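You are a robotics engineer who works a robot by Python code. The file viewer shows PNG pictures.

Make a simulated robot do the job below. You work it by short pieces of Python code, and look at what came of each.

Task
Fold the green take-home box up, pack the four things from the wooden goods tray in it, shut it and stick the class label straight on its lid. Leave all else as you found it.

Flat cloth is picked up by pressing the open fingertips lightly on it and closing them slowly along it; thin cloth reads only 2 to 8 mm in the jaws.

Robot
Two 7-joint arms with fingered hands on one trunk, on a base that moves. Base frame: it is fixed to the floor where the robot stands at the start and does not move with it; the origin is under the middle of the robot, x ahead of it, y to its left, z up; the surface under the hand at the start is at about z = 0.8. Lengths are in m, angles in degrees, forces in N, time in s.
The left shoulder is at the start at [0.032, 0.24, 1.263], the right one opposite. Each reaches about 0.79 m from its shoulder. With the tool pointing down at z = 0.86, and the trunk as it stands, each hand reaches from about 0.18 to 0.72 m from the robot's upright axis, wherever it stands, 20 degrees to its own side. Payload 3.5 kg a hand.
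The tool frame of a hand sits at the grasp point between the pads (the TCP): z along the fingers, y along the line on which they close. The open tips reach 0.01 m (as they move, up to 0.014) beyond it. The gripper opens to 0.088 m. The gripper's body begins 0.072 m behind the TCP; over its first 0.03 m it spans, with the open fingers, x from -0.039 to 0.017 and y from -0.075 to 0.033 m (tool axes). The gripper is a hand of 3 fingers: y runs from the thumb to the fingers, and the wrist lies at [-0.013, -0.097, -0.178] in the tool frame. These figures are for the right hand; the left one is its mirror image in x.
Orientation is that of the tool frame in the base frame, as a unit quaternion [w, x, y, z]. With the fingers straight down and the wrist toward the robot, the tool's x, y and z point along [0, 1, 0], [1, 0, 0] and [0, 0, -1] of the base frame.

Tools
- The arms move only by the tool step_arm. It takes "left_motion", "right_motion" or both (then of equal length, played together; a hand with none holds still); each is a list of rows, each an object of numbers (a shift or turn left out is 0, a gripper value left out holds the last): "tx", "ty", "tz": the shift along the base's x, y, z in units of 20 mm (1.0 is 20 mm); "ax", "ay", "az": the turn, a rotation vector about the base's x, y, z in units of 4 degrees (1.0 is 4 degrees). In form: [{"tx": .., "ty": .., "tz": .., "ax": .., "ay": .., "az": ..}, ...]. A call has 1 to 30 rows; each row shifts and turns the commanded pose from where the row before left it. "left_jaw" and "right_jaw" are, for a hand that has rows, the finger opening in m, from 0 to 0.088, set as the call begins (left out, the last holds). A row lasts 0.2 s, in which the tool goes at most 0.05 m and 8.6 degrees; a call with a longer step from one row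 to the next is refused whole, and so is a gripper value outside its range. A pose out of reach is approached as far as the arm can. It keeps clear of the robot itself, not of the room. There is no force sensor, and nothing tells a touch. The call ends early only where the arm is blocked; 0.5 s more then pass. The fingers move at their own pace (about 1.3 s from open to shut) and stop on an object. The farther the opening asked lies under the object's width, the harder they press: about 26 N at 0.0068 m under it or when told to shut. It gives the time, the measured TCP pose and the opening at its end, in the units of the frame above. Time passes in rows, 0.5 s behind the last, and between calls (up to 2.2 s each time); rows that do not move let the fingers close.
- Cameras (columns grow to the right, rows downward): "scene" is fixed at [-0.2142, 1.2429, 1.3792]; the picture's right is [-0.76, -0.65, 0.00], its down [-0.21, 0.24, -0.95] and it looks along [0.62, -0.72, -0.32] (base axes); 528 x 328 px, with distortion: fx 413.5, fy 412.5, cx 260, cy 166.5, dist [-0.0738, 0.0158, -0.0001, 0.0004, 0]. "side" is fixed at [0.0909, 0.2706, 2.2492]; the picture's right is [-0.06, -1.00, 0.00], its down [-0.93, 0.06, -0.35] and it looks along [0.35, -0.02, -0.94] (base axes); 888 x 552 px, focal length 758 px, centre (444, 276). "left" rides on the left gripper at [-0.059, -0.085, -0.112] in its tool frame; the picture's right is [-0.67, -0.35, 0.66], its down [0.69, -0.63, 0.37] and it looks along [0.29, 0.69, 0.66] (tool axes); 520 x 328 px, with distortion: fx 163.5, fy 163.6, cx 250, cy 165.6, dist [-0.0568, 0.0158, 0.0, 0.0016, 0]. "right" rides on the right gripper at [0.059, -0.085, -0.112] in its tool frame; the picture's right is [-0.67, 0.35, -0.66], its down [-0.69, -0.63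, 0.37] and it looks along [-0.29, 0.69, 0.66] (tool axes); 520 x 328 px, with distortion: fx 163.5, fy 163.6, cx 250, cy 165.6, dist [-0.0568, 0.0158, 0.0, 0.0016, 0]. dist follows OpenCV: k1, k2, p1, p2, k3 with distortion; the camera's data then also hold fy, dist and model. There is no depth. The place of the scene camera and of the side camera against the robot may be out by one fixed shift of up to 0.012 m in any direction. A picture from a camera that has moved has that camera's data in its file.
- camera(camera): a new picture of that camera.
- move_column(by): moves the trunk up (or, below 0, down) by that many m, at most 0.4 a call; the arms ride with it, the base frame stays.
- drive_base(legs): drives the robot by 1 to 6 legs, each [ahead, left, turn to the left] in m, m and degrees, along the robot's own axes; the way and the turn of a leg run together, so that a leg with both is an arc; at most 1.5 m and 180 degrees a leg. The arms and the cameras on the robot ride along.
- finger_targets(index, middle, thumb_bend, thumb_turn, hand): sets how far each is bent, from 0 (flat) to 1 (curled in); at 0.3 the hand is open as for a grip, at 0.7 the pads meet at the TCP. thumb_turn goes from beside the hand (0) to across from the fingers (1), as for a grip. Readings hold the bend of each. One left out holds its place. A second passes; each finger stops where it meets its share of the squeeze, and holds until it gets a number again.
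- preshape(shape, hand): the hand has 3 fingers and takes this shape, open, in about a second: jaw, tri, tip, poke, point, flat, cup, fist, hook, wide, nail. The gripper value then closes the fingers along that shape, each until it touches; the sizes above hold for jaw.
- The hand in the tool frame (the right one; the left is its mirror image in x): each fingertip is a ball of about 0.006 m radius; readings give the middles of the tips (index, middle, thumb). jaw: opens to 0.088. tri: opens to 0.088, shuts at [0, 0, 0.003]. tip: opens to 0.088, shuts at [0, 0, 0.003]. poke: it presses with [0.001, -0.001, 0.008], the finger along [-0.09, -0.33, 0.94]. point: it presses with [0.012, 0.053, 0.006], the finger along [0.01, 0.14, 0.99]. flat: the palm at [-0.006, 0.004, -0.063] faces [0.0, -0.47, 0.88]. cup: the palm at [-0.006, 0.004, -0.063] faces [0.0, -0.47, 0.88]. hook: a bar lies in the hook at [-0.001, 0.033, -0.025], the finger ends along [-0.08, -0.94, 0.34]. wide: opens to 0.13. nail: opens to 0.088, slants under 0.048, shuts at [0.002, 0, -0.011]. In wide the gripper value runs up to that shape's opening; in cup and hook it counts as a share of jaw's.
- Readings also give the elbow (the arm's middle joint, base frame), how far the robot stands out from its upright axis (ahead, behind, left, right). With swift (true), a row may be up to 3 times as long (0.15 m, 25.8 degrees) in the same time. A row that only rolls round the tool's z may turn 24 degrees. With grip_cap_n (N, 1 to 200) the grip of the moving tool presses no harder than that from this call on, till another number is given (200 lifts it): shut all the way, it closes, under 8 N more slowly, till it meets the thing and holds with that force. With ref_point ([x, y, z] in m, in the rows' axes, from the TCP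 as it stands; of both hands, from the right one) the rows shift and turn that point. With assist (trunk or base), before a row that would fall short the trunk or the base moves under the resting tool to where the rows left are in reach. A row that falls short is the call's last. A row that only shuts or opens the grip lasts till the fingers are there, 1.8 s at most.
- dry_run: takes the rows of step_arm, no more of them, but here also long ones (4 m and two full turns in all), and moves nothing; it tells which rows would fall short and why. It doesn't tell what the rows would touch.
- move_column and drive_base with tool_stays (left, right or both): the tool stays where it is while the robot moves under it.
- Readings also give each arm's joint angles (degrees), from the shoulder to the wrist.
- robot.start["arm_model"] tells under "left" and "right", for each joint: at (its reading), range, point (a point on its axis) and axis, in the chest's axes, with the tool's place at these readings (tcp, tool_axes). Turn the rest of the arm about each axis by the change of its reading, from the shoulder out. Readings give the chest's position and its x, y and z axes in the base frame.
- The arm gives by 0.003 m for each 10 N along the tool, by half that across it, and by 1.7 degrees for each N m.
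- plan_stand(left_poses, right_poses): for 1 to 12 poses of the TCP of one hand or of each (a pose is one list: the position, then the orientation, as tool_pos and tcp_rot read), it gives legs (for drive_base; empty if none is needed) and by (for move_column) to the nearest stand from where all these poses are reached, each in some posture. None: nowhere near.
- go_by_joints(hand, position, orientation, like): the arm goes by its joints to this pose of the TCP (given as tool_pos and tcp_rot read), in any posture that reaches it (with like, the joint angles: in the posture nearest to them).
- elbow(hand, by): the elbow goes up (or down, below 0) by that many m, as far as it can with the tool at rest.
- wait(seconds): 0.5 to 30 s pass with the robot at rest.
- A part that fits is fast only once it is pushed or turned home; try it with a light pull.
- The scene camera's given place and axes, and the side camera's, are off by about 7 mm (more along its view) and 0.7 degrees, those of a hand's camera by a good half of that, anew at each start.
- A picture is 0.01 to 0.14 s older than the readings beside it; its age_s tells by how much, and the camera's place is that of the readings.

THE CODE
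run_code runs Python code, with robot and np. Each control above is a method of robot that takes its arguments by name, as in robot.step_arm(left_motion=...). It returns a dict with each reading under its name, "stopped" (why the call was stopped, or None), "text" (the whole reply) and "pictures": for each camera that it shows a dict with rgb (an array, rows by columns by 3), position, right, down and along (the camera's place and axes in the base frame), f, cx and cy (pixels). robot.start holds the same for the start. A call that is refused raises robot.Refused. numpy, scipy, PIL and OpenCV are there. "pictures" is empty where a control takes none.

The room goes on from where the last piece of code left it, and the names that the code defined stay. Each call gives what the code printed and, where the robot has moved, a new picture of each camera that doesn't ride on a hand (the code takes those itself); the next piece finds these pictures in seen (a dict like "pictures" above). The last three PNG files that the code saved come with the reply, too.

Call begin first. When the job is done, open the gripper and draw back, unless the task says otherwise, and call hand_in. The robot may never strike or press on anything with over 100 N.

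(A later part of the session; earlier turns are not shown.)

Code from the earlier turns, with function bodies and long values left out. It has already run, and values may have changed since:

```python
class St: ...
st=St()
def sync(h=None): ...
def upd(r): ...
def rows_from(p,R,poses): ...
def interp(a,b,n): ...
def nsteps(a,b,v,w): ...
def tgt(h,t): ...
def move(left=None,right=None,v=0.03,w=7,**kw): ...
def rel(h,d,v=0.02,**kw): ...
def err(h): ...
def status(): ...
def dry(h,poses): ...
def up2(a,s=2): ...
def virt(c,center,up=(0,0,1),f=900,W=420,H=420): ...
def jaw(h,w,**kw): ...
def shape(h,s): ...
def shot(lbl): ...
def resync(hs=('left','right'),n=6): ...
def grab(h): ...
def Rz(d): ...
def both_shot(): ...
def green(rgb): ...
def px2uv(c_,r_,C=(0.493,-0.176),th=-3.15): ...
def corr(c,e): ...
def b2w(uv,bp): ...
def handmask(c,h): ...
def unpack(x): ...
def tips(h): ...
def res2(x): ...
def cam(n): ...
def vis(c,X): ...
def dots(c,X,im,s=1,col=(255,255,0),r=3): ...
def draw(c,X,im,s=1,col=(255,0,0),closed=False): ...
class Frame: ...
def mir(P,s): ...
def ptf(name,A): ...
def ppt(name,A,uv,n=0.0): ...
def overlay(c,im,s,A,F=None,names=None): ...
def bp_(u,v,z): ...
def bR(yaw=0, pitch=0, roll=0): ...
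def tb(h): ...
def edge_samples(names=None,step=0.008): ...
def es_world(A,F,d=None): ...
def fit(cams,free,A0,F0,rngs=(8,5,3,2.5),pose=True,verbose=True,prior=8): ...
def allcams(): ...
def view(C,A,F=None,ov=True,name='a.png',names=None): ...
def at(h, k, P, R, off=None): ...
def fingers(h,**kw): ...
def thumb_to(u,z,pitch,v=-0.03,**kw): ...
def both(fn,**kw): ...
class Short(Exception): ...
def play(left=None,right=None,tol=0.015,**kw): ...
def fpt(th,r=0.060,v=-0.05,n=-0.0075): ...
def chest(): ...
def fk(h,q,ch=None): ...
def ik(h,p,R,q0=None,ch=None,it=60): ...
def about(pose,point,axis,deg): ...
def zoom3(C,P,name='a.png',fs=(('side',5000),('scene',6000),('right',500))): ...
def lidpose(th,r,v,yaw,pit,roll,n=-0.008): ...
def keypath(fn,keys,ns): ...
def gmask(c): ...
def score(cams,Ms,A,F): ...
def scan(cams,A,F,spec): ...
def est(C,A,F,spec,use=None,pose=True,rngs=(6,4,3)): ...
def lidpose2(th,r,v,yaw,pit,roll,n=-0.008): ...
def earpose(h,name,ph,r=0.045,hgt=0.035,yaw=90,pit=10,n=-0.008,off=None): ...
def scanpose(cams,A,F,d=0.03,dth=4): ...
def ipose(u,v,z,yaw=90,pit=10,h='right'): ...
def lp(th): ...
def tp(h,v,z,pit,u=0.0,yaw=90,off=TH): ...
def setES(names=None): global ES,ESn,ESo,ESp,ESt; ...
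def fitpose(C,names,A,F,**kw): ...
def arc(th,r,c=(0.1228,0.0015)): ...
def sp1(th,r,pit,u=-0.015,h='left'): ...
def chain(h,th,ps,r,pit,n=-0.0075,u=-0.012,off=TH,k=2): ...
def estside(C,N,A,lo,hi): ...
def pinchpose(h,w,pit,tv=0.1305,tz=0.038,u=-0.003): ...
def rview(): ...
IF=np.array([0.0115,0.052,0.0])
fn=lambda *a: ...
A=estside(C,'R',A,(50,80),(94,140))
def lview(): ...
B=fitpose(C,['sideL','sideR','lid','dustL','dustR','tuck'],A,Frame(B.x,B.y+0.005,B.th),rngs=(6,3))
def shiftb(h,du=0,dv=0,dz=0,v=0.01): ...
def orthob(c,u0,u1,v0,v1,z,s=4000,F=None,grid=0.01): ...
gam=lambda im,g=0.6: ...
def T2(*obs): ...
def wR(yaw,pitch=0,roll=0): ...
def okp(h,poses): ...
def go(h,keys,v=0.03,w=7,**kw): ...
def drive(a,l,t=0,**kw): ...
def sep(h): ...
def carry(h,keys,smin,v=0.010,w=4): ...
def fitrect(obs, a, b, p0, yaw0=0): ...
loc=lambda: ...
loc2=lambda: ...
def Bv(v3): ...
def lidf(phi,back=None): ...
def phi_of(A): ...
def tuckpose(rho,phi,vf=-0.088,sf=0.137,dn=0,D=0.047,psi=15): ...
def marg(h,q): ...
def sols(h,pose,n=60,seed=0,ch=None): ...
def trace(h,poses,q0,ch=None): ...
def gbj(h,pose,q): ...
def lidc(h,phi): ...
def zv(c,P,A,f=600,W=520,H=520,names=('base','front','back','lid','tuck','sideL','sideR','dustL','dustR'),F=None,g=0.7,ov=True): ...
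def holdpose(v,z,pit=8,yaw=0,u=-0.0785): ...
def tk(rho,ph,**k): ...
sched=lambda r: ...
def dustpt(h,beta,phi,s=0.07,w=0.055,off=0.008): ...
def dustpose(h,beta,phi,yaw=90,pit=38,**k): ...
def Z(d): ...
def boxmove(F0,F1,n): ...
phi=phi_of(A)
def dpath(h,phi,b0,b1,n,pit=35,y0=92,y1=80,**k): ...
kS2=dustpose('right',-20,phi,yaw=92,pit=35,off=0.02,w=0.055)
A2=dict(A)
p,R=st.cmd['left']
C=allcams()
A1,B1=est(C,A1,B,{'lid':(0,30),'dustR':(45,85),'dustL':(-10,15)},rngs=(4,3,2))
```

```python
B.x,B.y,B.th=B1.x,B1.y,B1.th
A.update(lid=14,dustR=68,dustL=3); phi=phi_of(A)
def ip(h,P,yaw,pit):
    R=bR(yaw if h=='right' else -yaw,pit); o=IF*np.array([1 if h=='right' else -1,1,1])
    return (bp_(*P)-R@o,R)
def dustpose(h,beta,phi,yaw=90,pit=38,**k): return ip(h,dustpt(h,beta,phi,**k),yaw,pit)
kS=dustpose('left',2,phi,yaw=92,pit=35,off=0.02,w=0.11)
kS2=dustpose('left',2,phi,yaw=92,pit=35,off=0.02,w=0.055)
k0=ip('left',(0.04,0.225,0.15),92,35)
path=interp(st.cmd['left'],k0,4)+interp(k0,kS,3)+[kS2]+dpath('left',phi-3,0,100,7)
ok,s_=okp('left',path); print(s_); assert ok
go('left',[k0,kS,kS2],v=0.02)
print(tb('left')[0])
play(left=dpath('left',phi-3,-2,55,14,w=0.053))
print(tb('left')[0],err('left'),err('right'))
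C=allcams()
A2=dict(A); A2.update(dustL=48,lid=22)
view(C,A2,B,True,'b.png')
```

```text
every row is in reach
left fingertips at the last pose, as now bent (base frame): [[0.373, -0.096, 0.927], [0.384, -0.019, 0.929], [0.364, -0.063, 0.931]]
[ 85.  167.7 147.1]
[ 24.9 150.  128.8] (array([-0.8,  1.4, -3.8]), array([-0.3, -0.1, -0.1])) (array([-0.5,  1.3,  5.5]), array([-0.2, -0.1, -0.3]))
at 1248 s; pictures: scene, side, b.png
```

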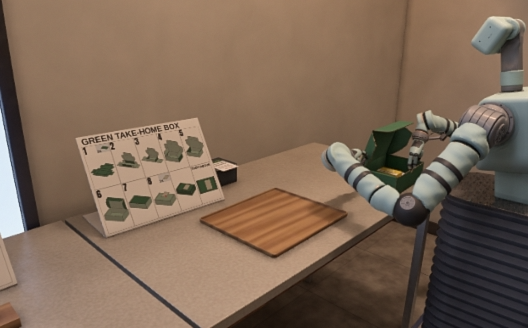

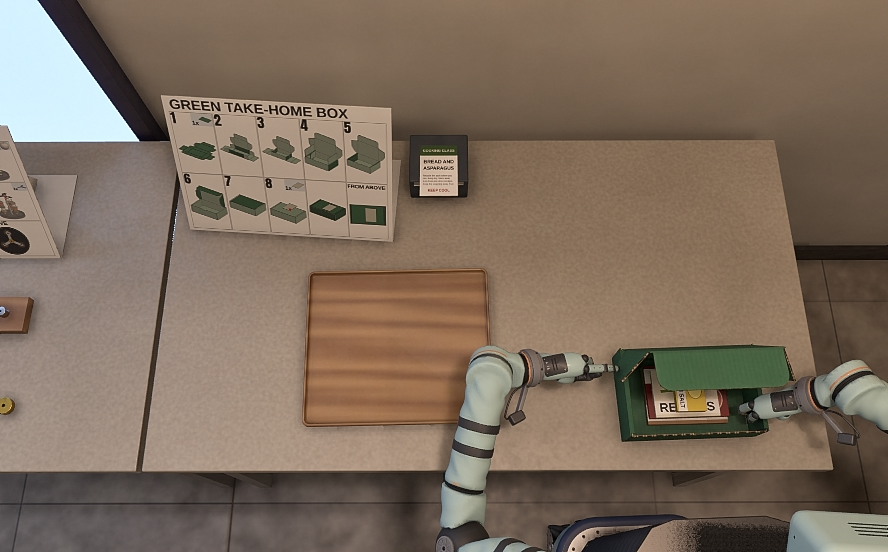

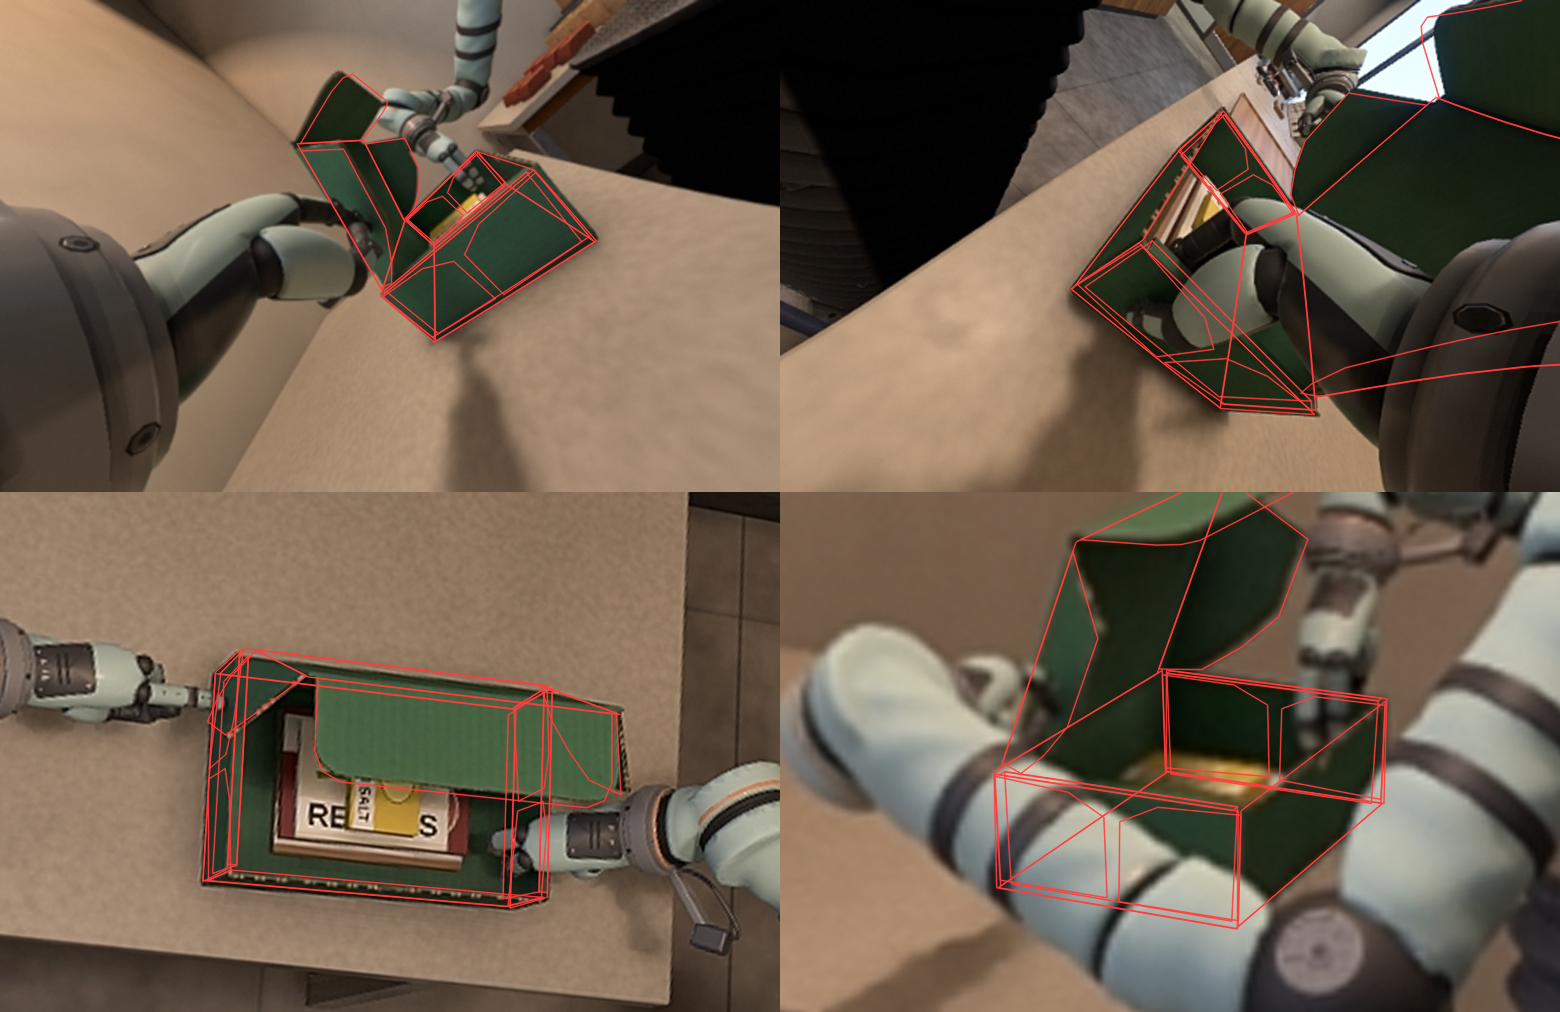

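```python
status()
assert st.last['left_elbow'][2]>0.87 or st.last['left_elbow'][0]<0.16
play(left=dpath('left',phi-3,58,101,11,w=0.052))
print(tb('left')[0],err('left'),st.last['left_elbow'])
C0=allcams()
upd(robot.wait(seconds=0.5))
play(left=dpath('left',phi-3,95,48,8,w=0.052))
go('left',[ip('left',(0.01,0.22,0.15),85,20)],v=0.015)
p,R=st.cmd['right']; go('right',[np.array([p[0],p[1],0.838])],v=0.003)
jaw('right',0.03)
go('right',[(bp_(-0.055,-0.119,0.097),bR(90,0)),(bp_(-0.04,-0.25,0.14),bR(85,10))],v=0.02)
C=allcams()
A2=dict(A); A2.update(dustL=68,lid=15)
A1,B1=est(C,A2,B,{'lid':(0,30),'dustR':(45,85),'dustL':(45,85),'tuck':(55,80)},rngs=(4,3,2))
view(C,A1,B1,True,'b.png')
```

```text
left [ 0.3961 -0.0111  0.8989] err [-0.8  1.4 -3.8] [-0.3 -0.1 -0.1] open 0.0806 q [20.8, 44.8, -0.4, 103.0, 136.4, -86.7, -37.6] elb [0.1136, 0.236, 0.9155]
right [ 0.3031 -0.3185  0.8375] err [-0.5  1.3  5.5] [-0.2 -0.1 -0.3] open 0.0014 q [36.9, 48.4, -34.7, 124.6, 101.1, -88.5, -1.2] elb [0.1481, -0.6438, 0.9472]
[ 12.1 111.1 129.5] (array([ 0.3,  1.2, -1.5]), array([-0.5, -0. , -0.4])) [0.1102, 0.2248, 0.9038]
Frame(0.3565,-0.2017,-1.03) {'lid': (13.5, 75), 'dustR': (67.0, 47), 'dustL': (67.2, 49), 'tuck': (66.4, 66)} n [214, 134, 155, 156] med 0.4
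at 1260 s; pictures: scene, side, b.png
```

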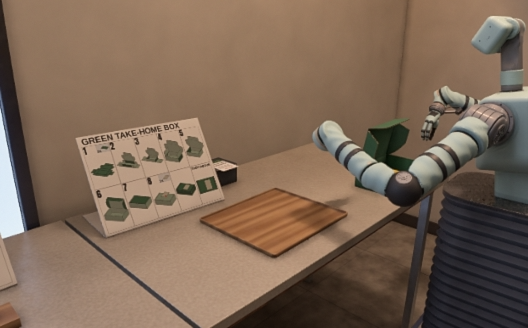

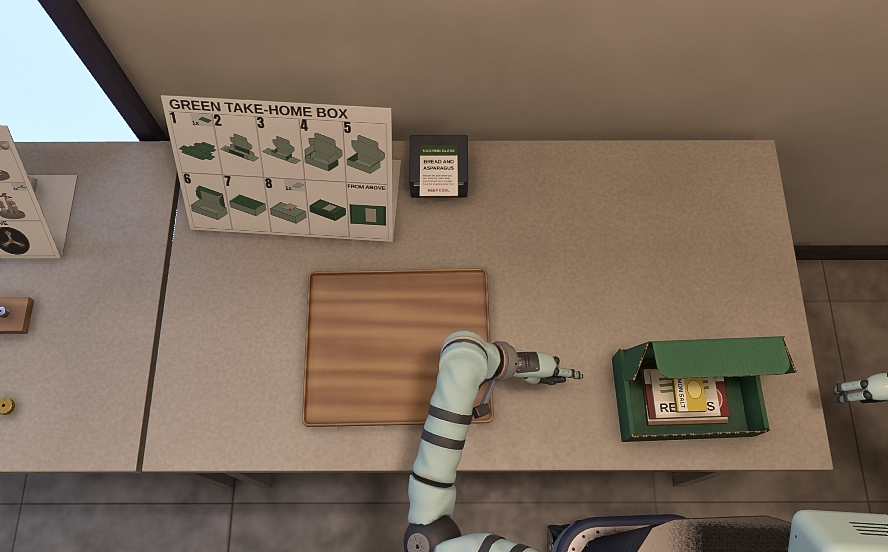

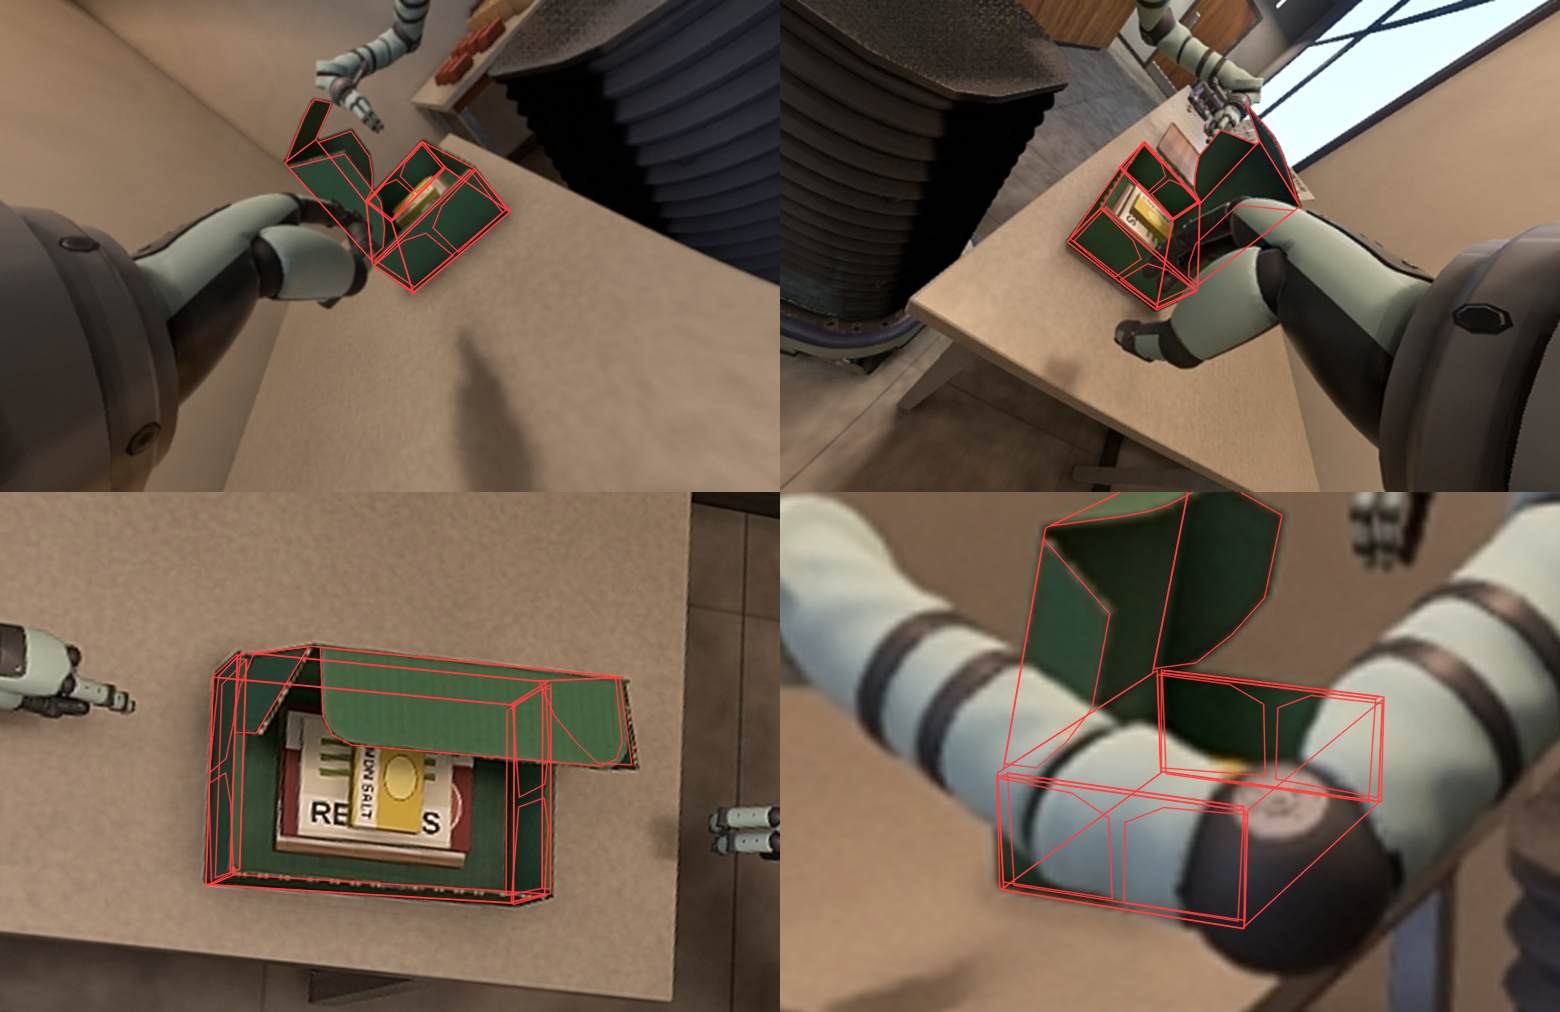

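```python
A.update(lid=13.5,dustR=67,dustL=67,tuck=67); phi=phi_of(A)
B1=fitpose(C,['base','front','sideL','sideR','back'],A,B); print(B1)
def cup(h,phi,dv=0,dn=0,ds=0,tau=20,sT=0.119,nT=0.042,vT=0.1145):
    H,d,n=lidf(phi); sg=1 if h=='left' else -1; vv=np.array([0,sg,0.])
    T=H+(sT+ds)*d+(nT+dn)*n+(vT+dv)*vv
    F=T+0.004*d-0.0555*n-0.0395*vv
    y=F-T; D=np.linalg.norm(y); y/=D
    z=-d-(-d@y)*y; z/=np.linalg.norm(z)
    o=np.cross(y,z); o=o if o@vv>0 else -o
    z=np.cos(np.radians(tau))*z-np.sin(np.radians(tau))*o
    R=Z(B.th)@np.stack([np.cross(y,z),y,z],1)
    return (bp_(*T)-R@np.array([0,-D/2-0.0005,0.002]),R)
shape('left','jaw'); jaw('left',0.056); jaw('right',0.056)
for h in ('left','right'):
    k1=cup(h,phi,dv=0.09,dn=-0.006); k2=cup(h,phi,dn=-0.004)
    path=interp(st.cmd[h],k1,8)+interp(k1,k2,4)+[cup(h,p) for p in (70,60,50,40,34)]
    print(dry(h,path))
```

```text
Frame(0.3573,-0.2020,-0.79) {} n [84, 21, 104, 97] med 0.48
Frame(0.3573,-0.2020,-0.79)
left hand would fall short: row 15, 16, 17 (row 15: joint 4 at its end (1 is at the shoulder); short by 0.018 m and 8.0 degrees; the last pose is in reach with the trunk moved by 0.05 m; with assist the robot looks for a place from which the rows are in reach)
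left fingertips at the last pose, as now bent (base frame): [[0.347, -0.132, 0.95], [0.355, -0.121, 0.954], [0.324, -0.087, 0.904]]
right hand would fall short: row 15, 16, 17 (row 15: joint 4 at its end (1 is at the shoulder); short by 0.019 m and 9.0 degrees; the last pose is in reach with the trunk moved by 0.05 m; with assist the robot looks for a place from which the rows are in reach)
right fingertips at the last pose, as now bent (base frame): [[0.341, -0.273, 0.952], [0.349, -0.284, 0.956], [0.313, -0.316, 0.905]]
at 1264 s; pictures: scene, side
```

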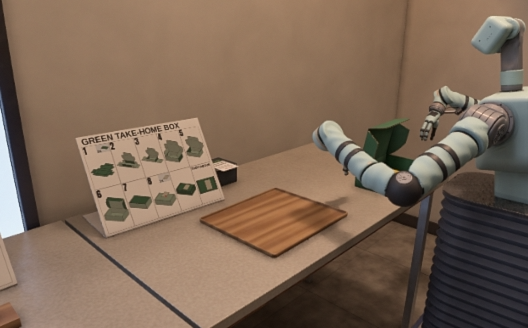

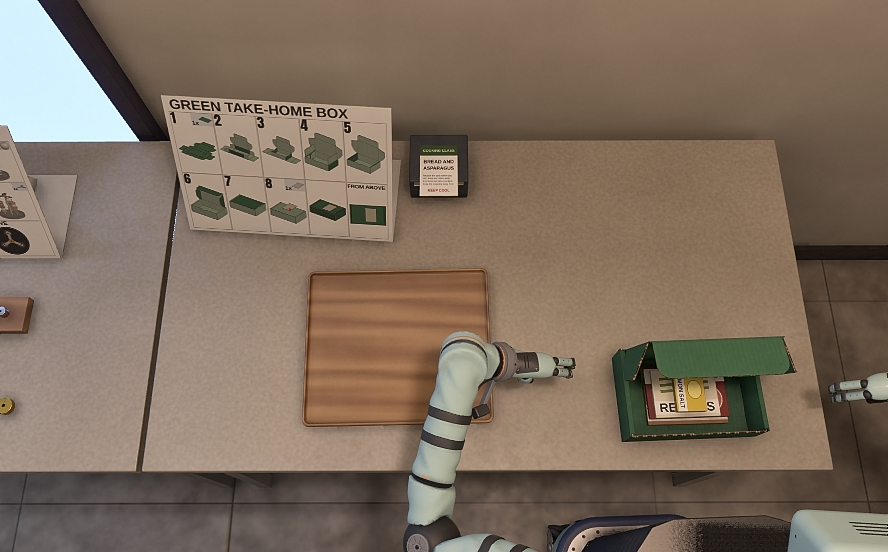

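```python
B.x,B.y,B.th=B1.x,B1.y,B1.th
r=robot.move_column(by=0.08); upd(r); sync(); resync(); print(r['chest position'])
for h in ('left','right'):
    k1=cup(h,phi,dv=0.07,dn=-0.006); k2=cup(h,phi,dn=-0.004)
    path=interp(st.cmd[h],k1,8)+interp(k1,k2,4)+[cup(h,p) for p in (70,60,50,40,34)]
    print(dry(h,path)[:250])
for h in ('left','right'): go(h,[cup(h,phi,dv=0.07,dn=-0.006)],v=0.025)
C=allcams()
A1,B1=est(C,A,B,{'lid':(5,25),'dustR':(55,80),'dustL':(55,80),'tuck':(55,80)},rngs=(4,3,2))
view(C,A1,B1,True,'b.png')
```

```text
resync left [-1.4  0.5  1. ]
resync right [ 0.  -0.   1.5]
[-0.0603, -0.2011, 1.2075]
every row is in reach
left fingertips at the last pose, as now bent (base frame): [[0.344, -0.132, 0.953], [0.352, -0.121, 0.958], [0.32, -0.088, 0.907]]
every row is in reach
right fingertips at the last pose, as now bent (base frame): [[0.342, -0.272, 0.954], [0.35, -0.283, 0.958], [0.316, -0.316, 0.907]]
Frame(0.3575,-0.2029,-0.85) {'lid': (13.4, 76), 'dustR': (69.7, 28), 'dustL': (66.3, 77), 'tuck': (66.6, 84)} n [207, 174, 157, 136] med 0.53
at 1273 s; pictures: scene, side, b.png
```

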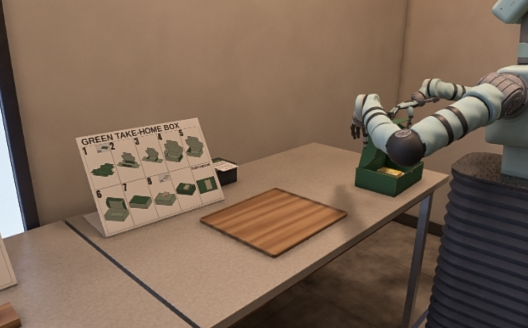

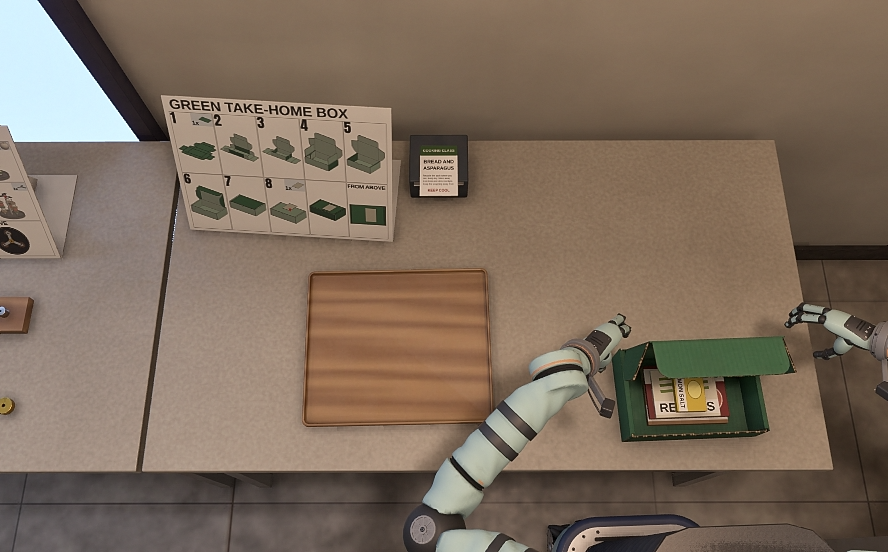

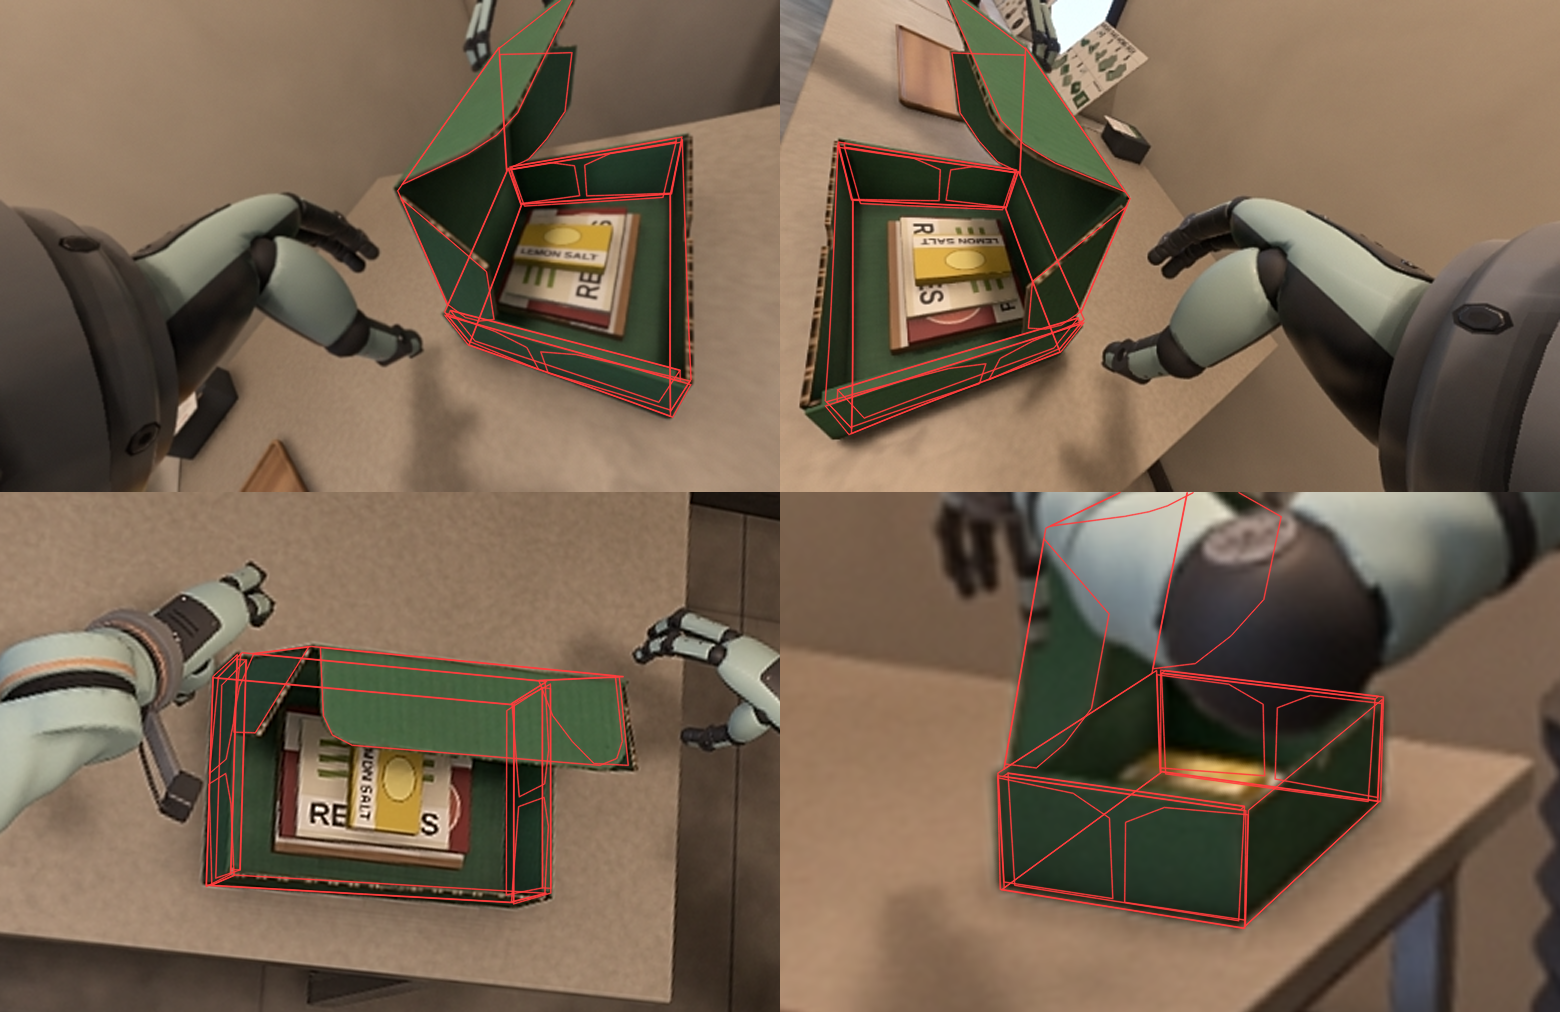

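```python
B.x,B.y,B.th=0.357,-0.2033,-1.5
def bothp(fn,n): return {h:[fn(h,t) for t in np.linspace(0,1,n+1)[1:]] for h in ('left','right')}
play(**bothp(lambda h,t:cup(h,phi,dv=0.07-0.045*t,dn=-0.006),5))
print(lidc('left',phi),lidc('right',phi))
play(**bothp(lambda h,t:cup(h,phi,dv=0.025-0.025*t,dn=-0.006+0.003*t),8))
print(lidc('left',phi),lidc('right',phi),err('left'),err('right'))
C=allcams()
A2=dict(A); A2.update(dustL=95,dustR=95)
view(C,A2,B,True,'b.png')
```

```text
[[123.3 -17.9  95. ]
 [119.1 -25.7 105.1]
 [118.1  34.3 138. ]] [[ 124.5  -17.7  -95.5]
 [ 119.6  -25.3 -105.9]
 [ 119.6   35.  -139.4]]
[[123.3 -14.6  70.3]
 [119.1 -22.4  80.4]
 [119.2  38.  115.1]] [[ 124.2  -12.4  -71.8]
 [ 119.2  -20.   -82.2]
 [ 118.8   40.3 -115. ]] (array([ 0.7, -0.2, -0.2]), array([-0.2,  0.2, -0.2])) (array([-0.9, -1. ,  0.4]), array([-0.2,  0.1,  0.2]))
at 1277 s; pictures: scene, side, b.png
```

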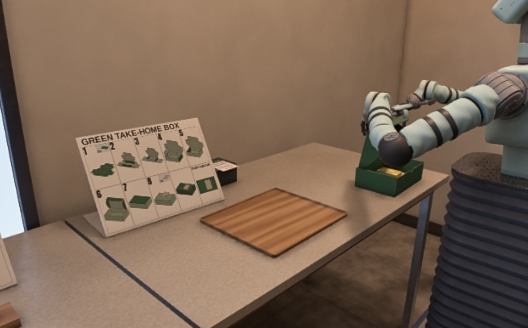

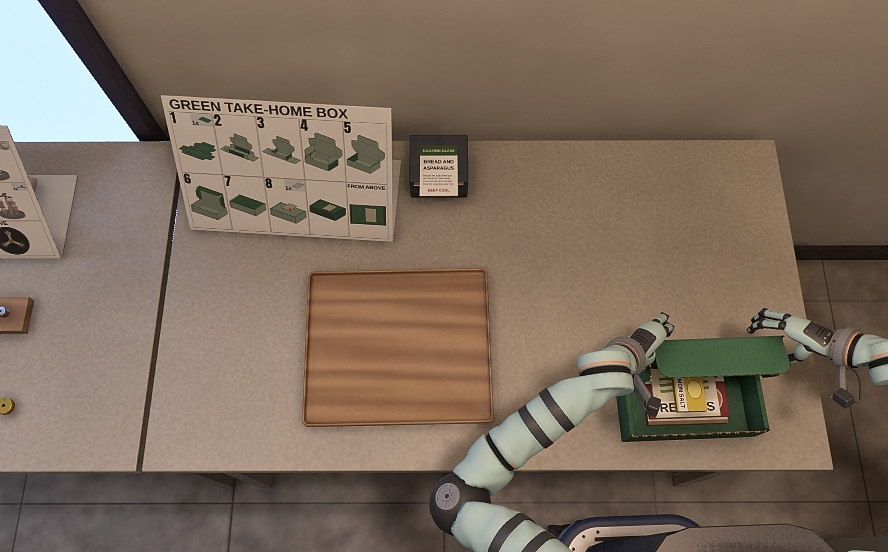

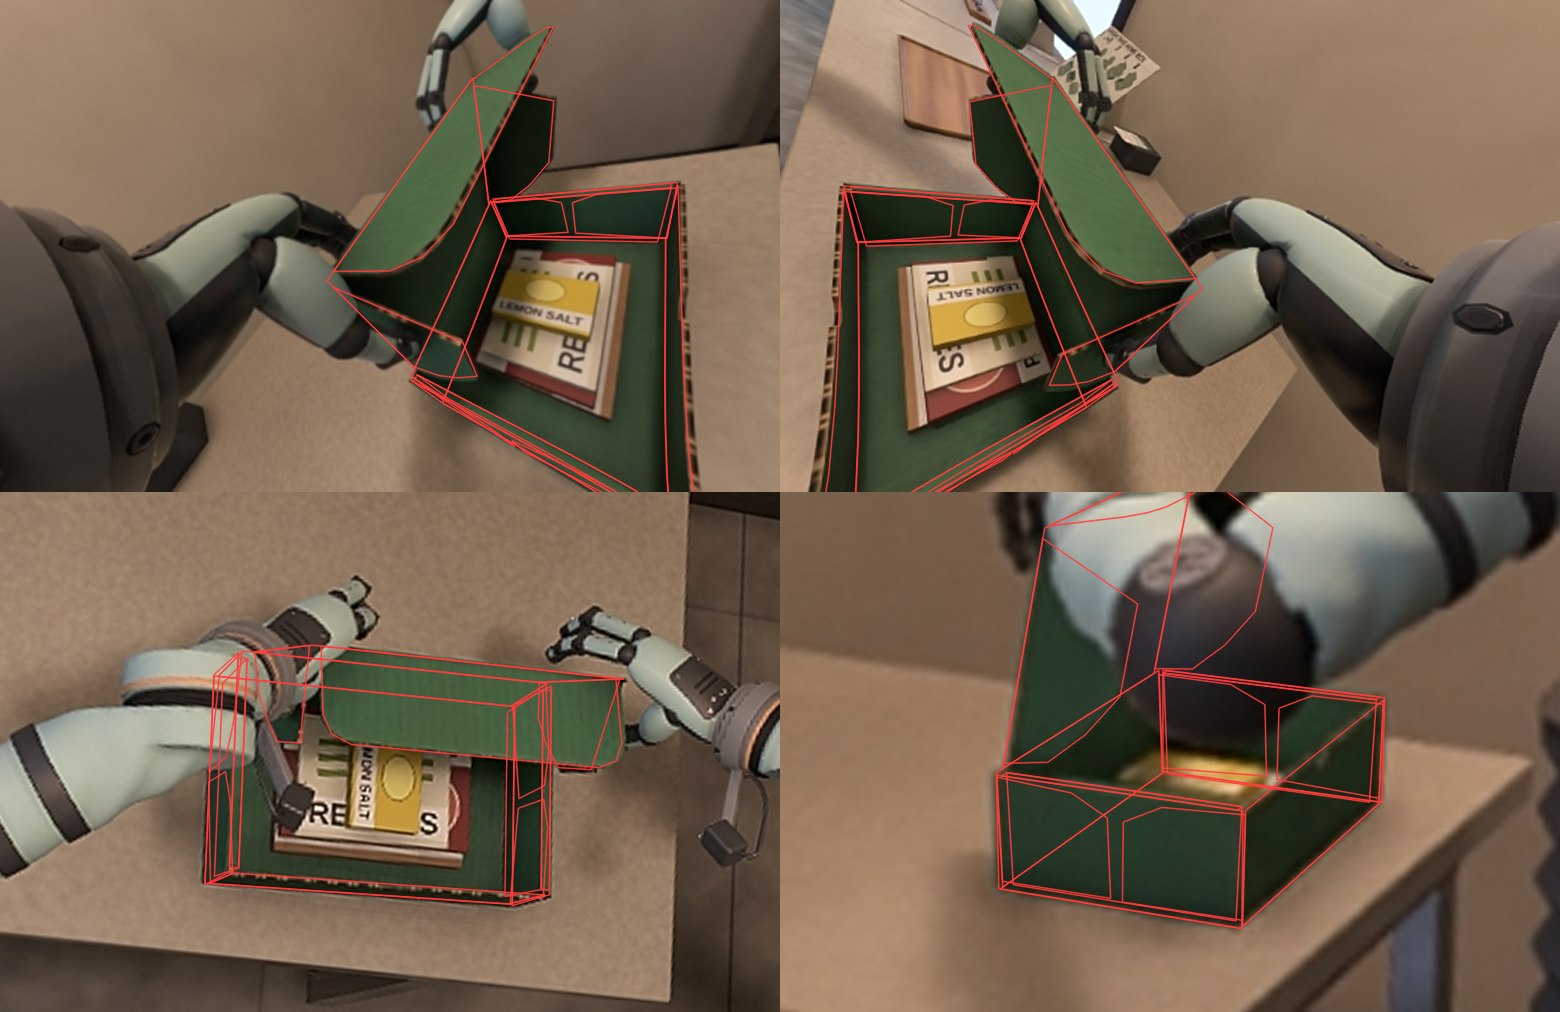

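```python
play(**bothp(lambda h,t:cup(h,phi+(55-phi)*t,dn=-0.003+0.004*min(1,3*t)),14))
print(lidc('left',55),lidc('right',55),err('left'),err('right'))
C=allcams()
A2=dict(A); A2.update(dustL=95,dustR=95,lid=180-88-56)
view(C,A2,B,True,'b.png')
```

```text
[[123.5  -9.6  70.2]
 [119.8 -18.5  79.7]
 [118.6  42.4 113.3]] [[ 124.4   -7.2  -73.2]
 [ 119.9  -15.1  -84.3]
 [ 118.8   40.6 -112.8]] (array([ 0.2, -0.8,  0.9]), array([ 0.1,  0.5, -0.3])) (array([-0.3, -0.8,  0.9]), array([-0.1,  0.4, -0.1]))
at 1281 s; pictures: scene, side, b.png
```

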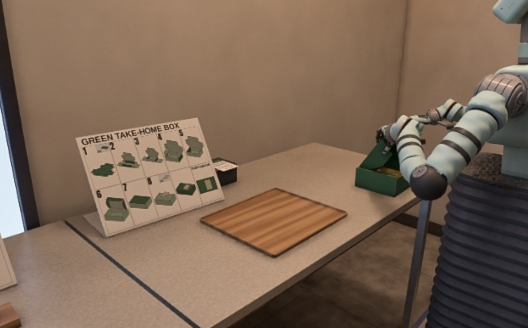

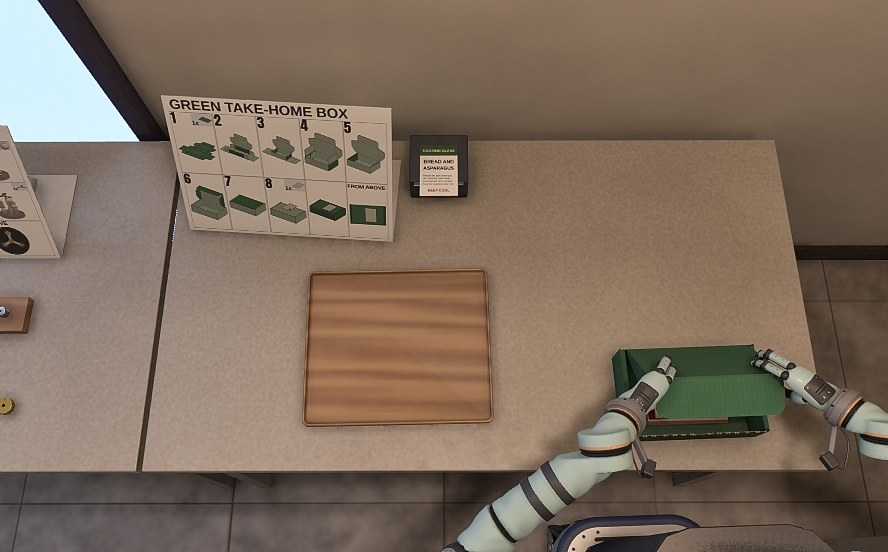

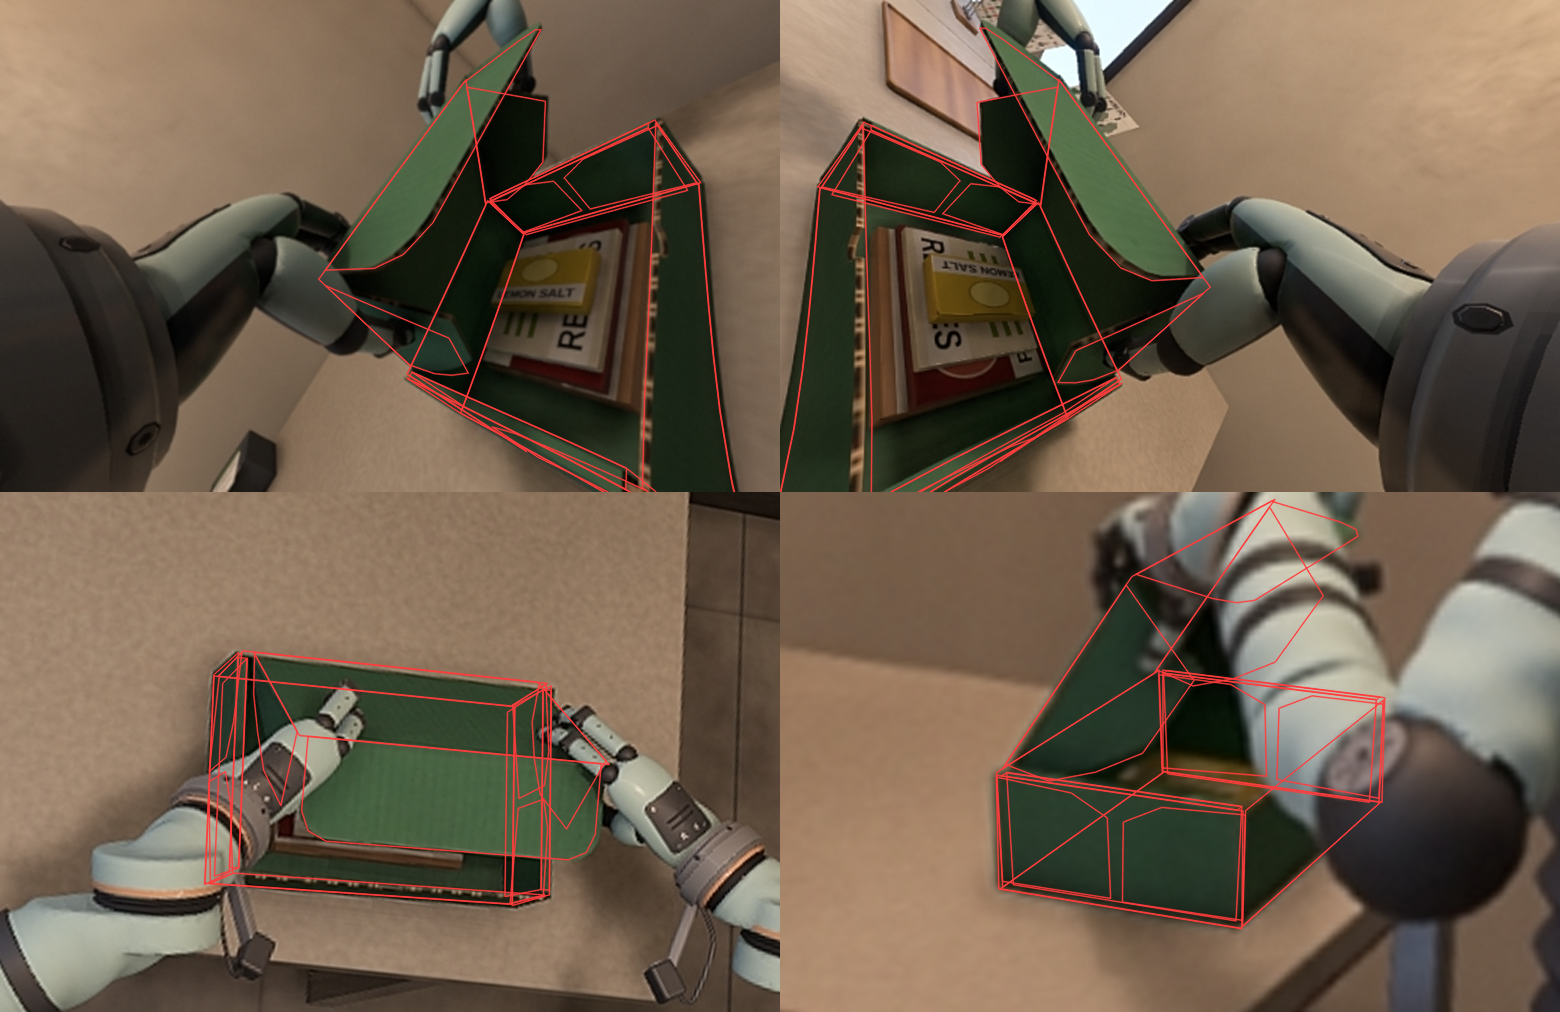

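```python
o=bothp(lambda h,t:cup(h,55+(33-55)*t,dn=0.001,dv=0.002*min(1,3*t)),13)
assert okp('left',o['left'])[0] and okp('right',o['right'])[0]
play(**o)
print(lidc('left',33),lidc('right',33)); status()
C=allcams()
A2=dict(A); A2.update(dustL=94,dustR=94,lid=180-88-34)
view(C,A2,B,True,'b.png')
```

```text
[[122.7  -6.3  75.6]
 [117.9 -12.2  88.5]
 [118.4  38.5 115.2]] [[ 122.9   -7.2  -74.7]
 [ 118.2  -16.5  -85.4]
 [ 116.6   40.6 -116.2]]
left [ 0.3305 -0.1045  0.9294] err [ 0.4  1.  -0.3] [0.1 0.1 0.2] open 0.0446 q [-5.7, 38.2, -29.7, 130.2, 3.1, -17.7, 15.7] elb [-0.0335, 0.2138, 0.9631]
right [ 0.3267 -0.2995  0.9306] err [1.7 0.1 0.9] [0.2 0.3 0.2] open 0.0512 q [-0.8, 38.1, -35.3, 129.5, -5.6, -21.0, 26.5] elb [-0.0395, -0.6152, 0.9574]
at 1284 s; pictures: scene, side, b.png
```

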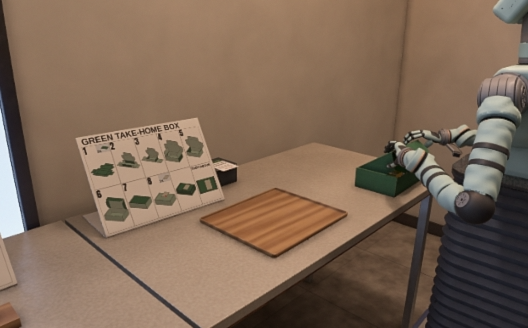

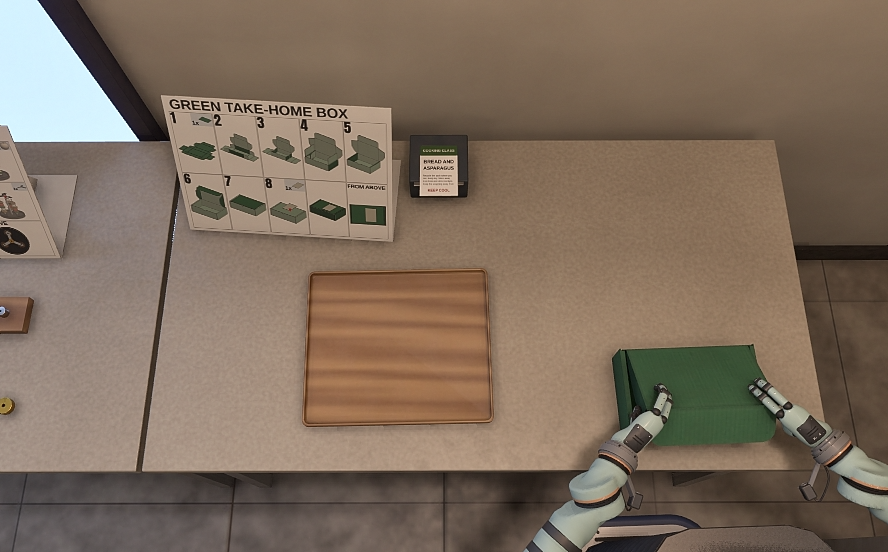

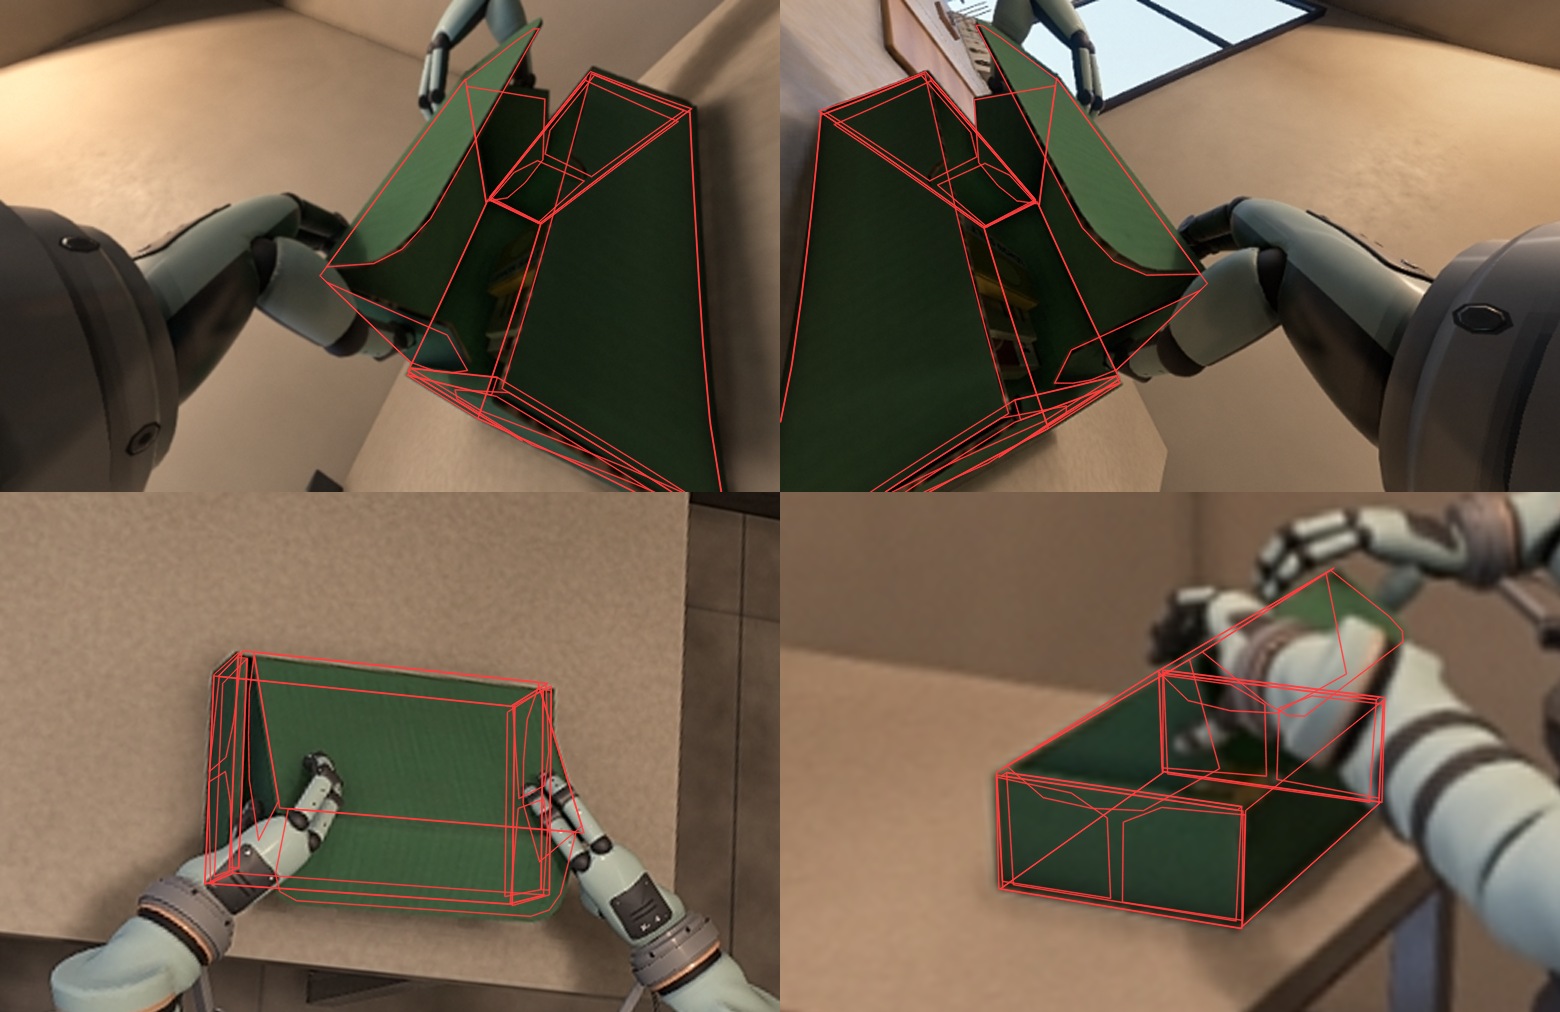

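```python
play(**bothp(lambda h,t:cup(h,33,dn=0.001-0.001*t,dv=0.002+0.012*t),5))
jaw('right',0.066)
go('right',[cup('right',33,dn=-0.010,dv=0.025),cup('right',33,dn=-0.03,dv=0.09)],v=0.01)
jaw('left',0.066)
go('left',[cup('left',33,dn=-0.012,dv=0.022)],v=0.004)
C=allcams()
A2=dict(A); A2.update(dustL=88,dustR=88,lid=180-88-36)
A1,B1=est(C,A2,B,{'lid':(40,62),'tuck':(55,80)},rngs=(4,3,2))
print(lidc('left',phi_of(A1)))
view(C,A1,B1,True,'b.png')
```

```text
Frame(0.3557,-0.2021,-2.05) {'lid': (50.5, 84), 'tuck': (64.7, 82)} n [147, 218, 197, 107] med 0.42
[[125.   -9.5  90.7]
 [121.8 -18.7 100.9]
 [111.   50.1 140. ]]
at 1291 s; pictures: scene, side, b.png
```

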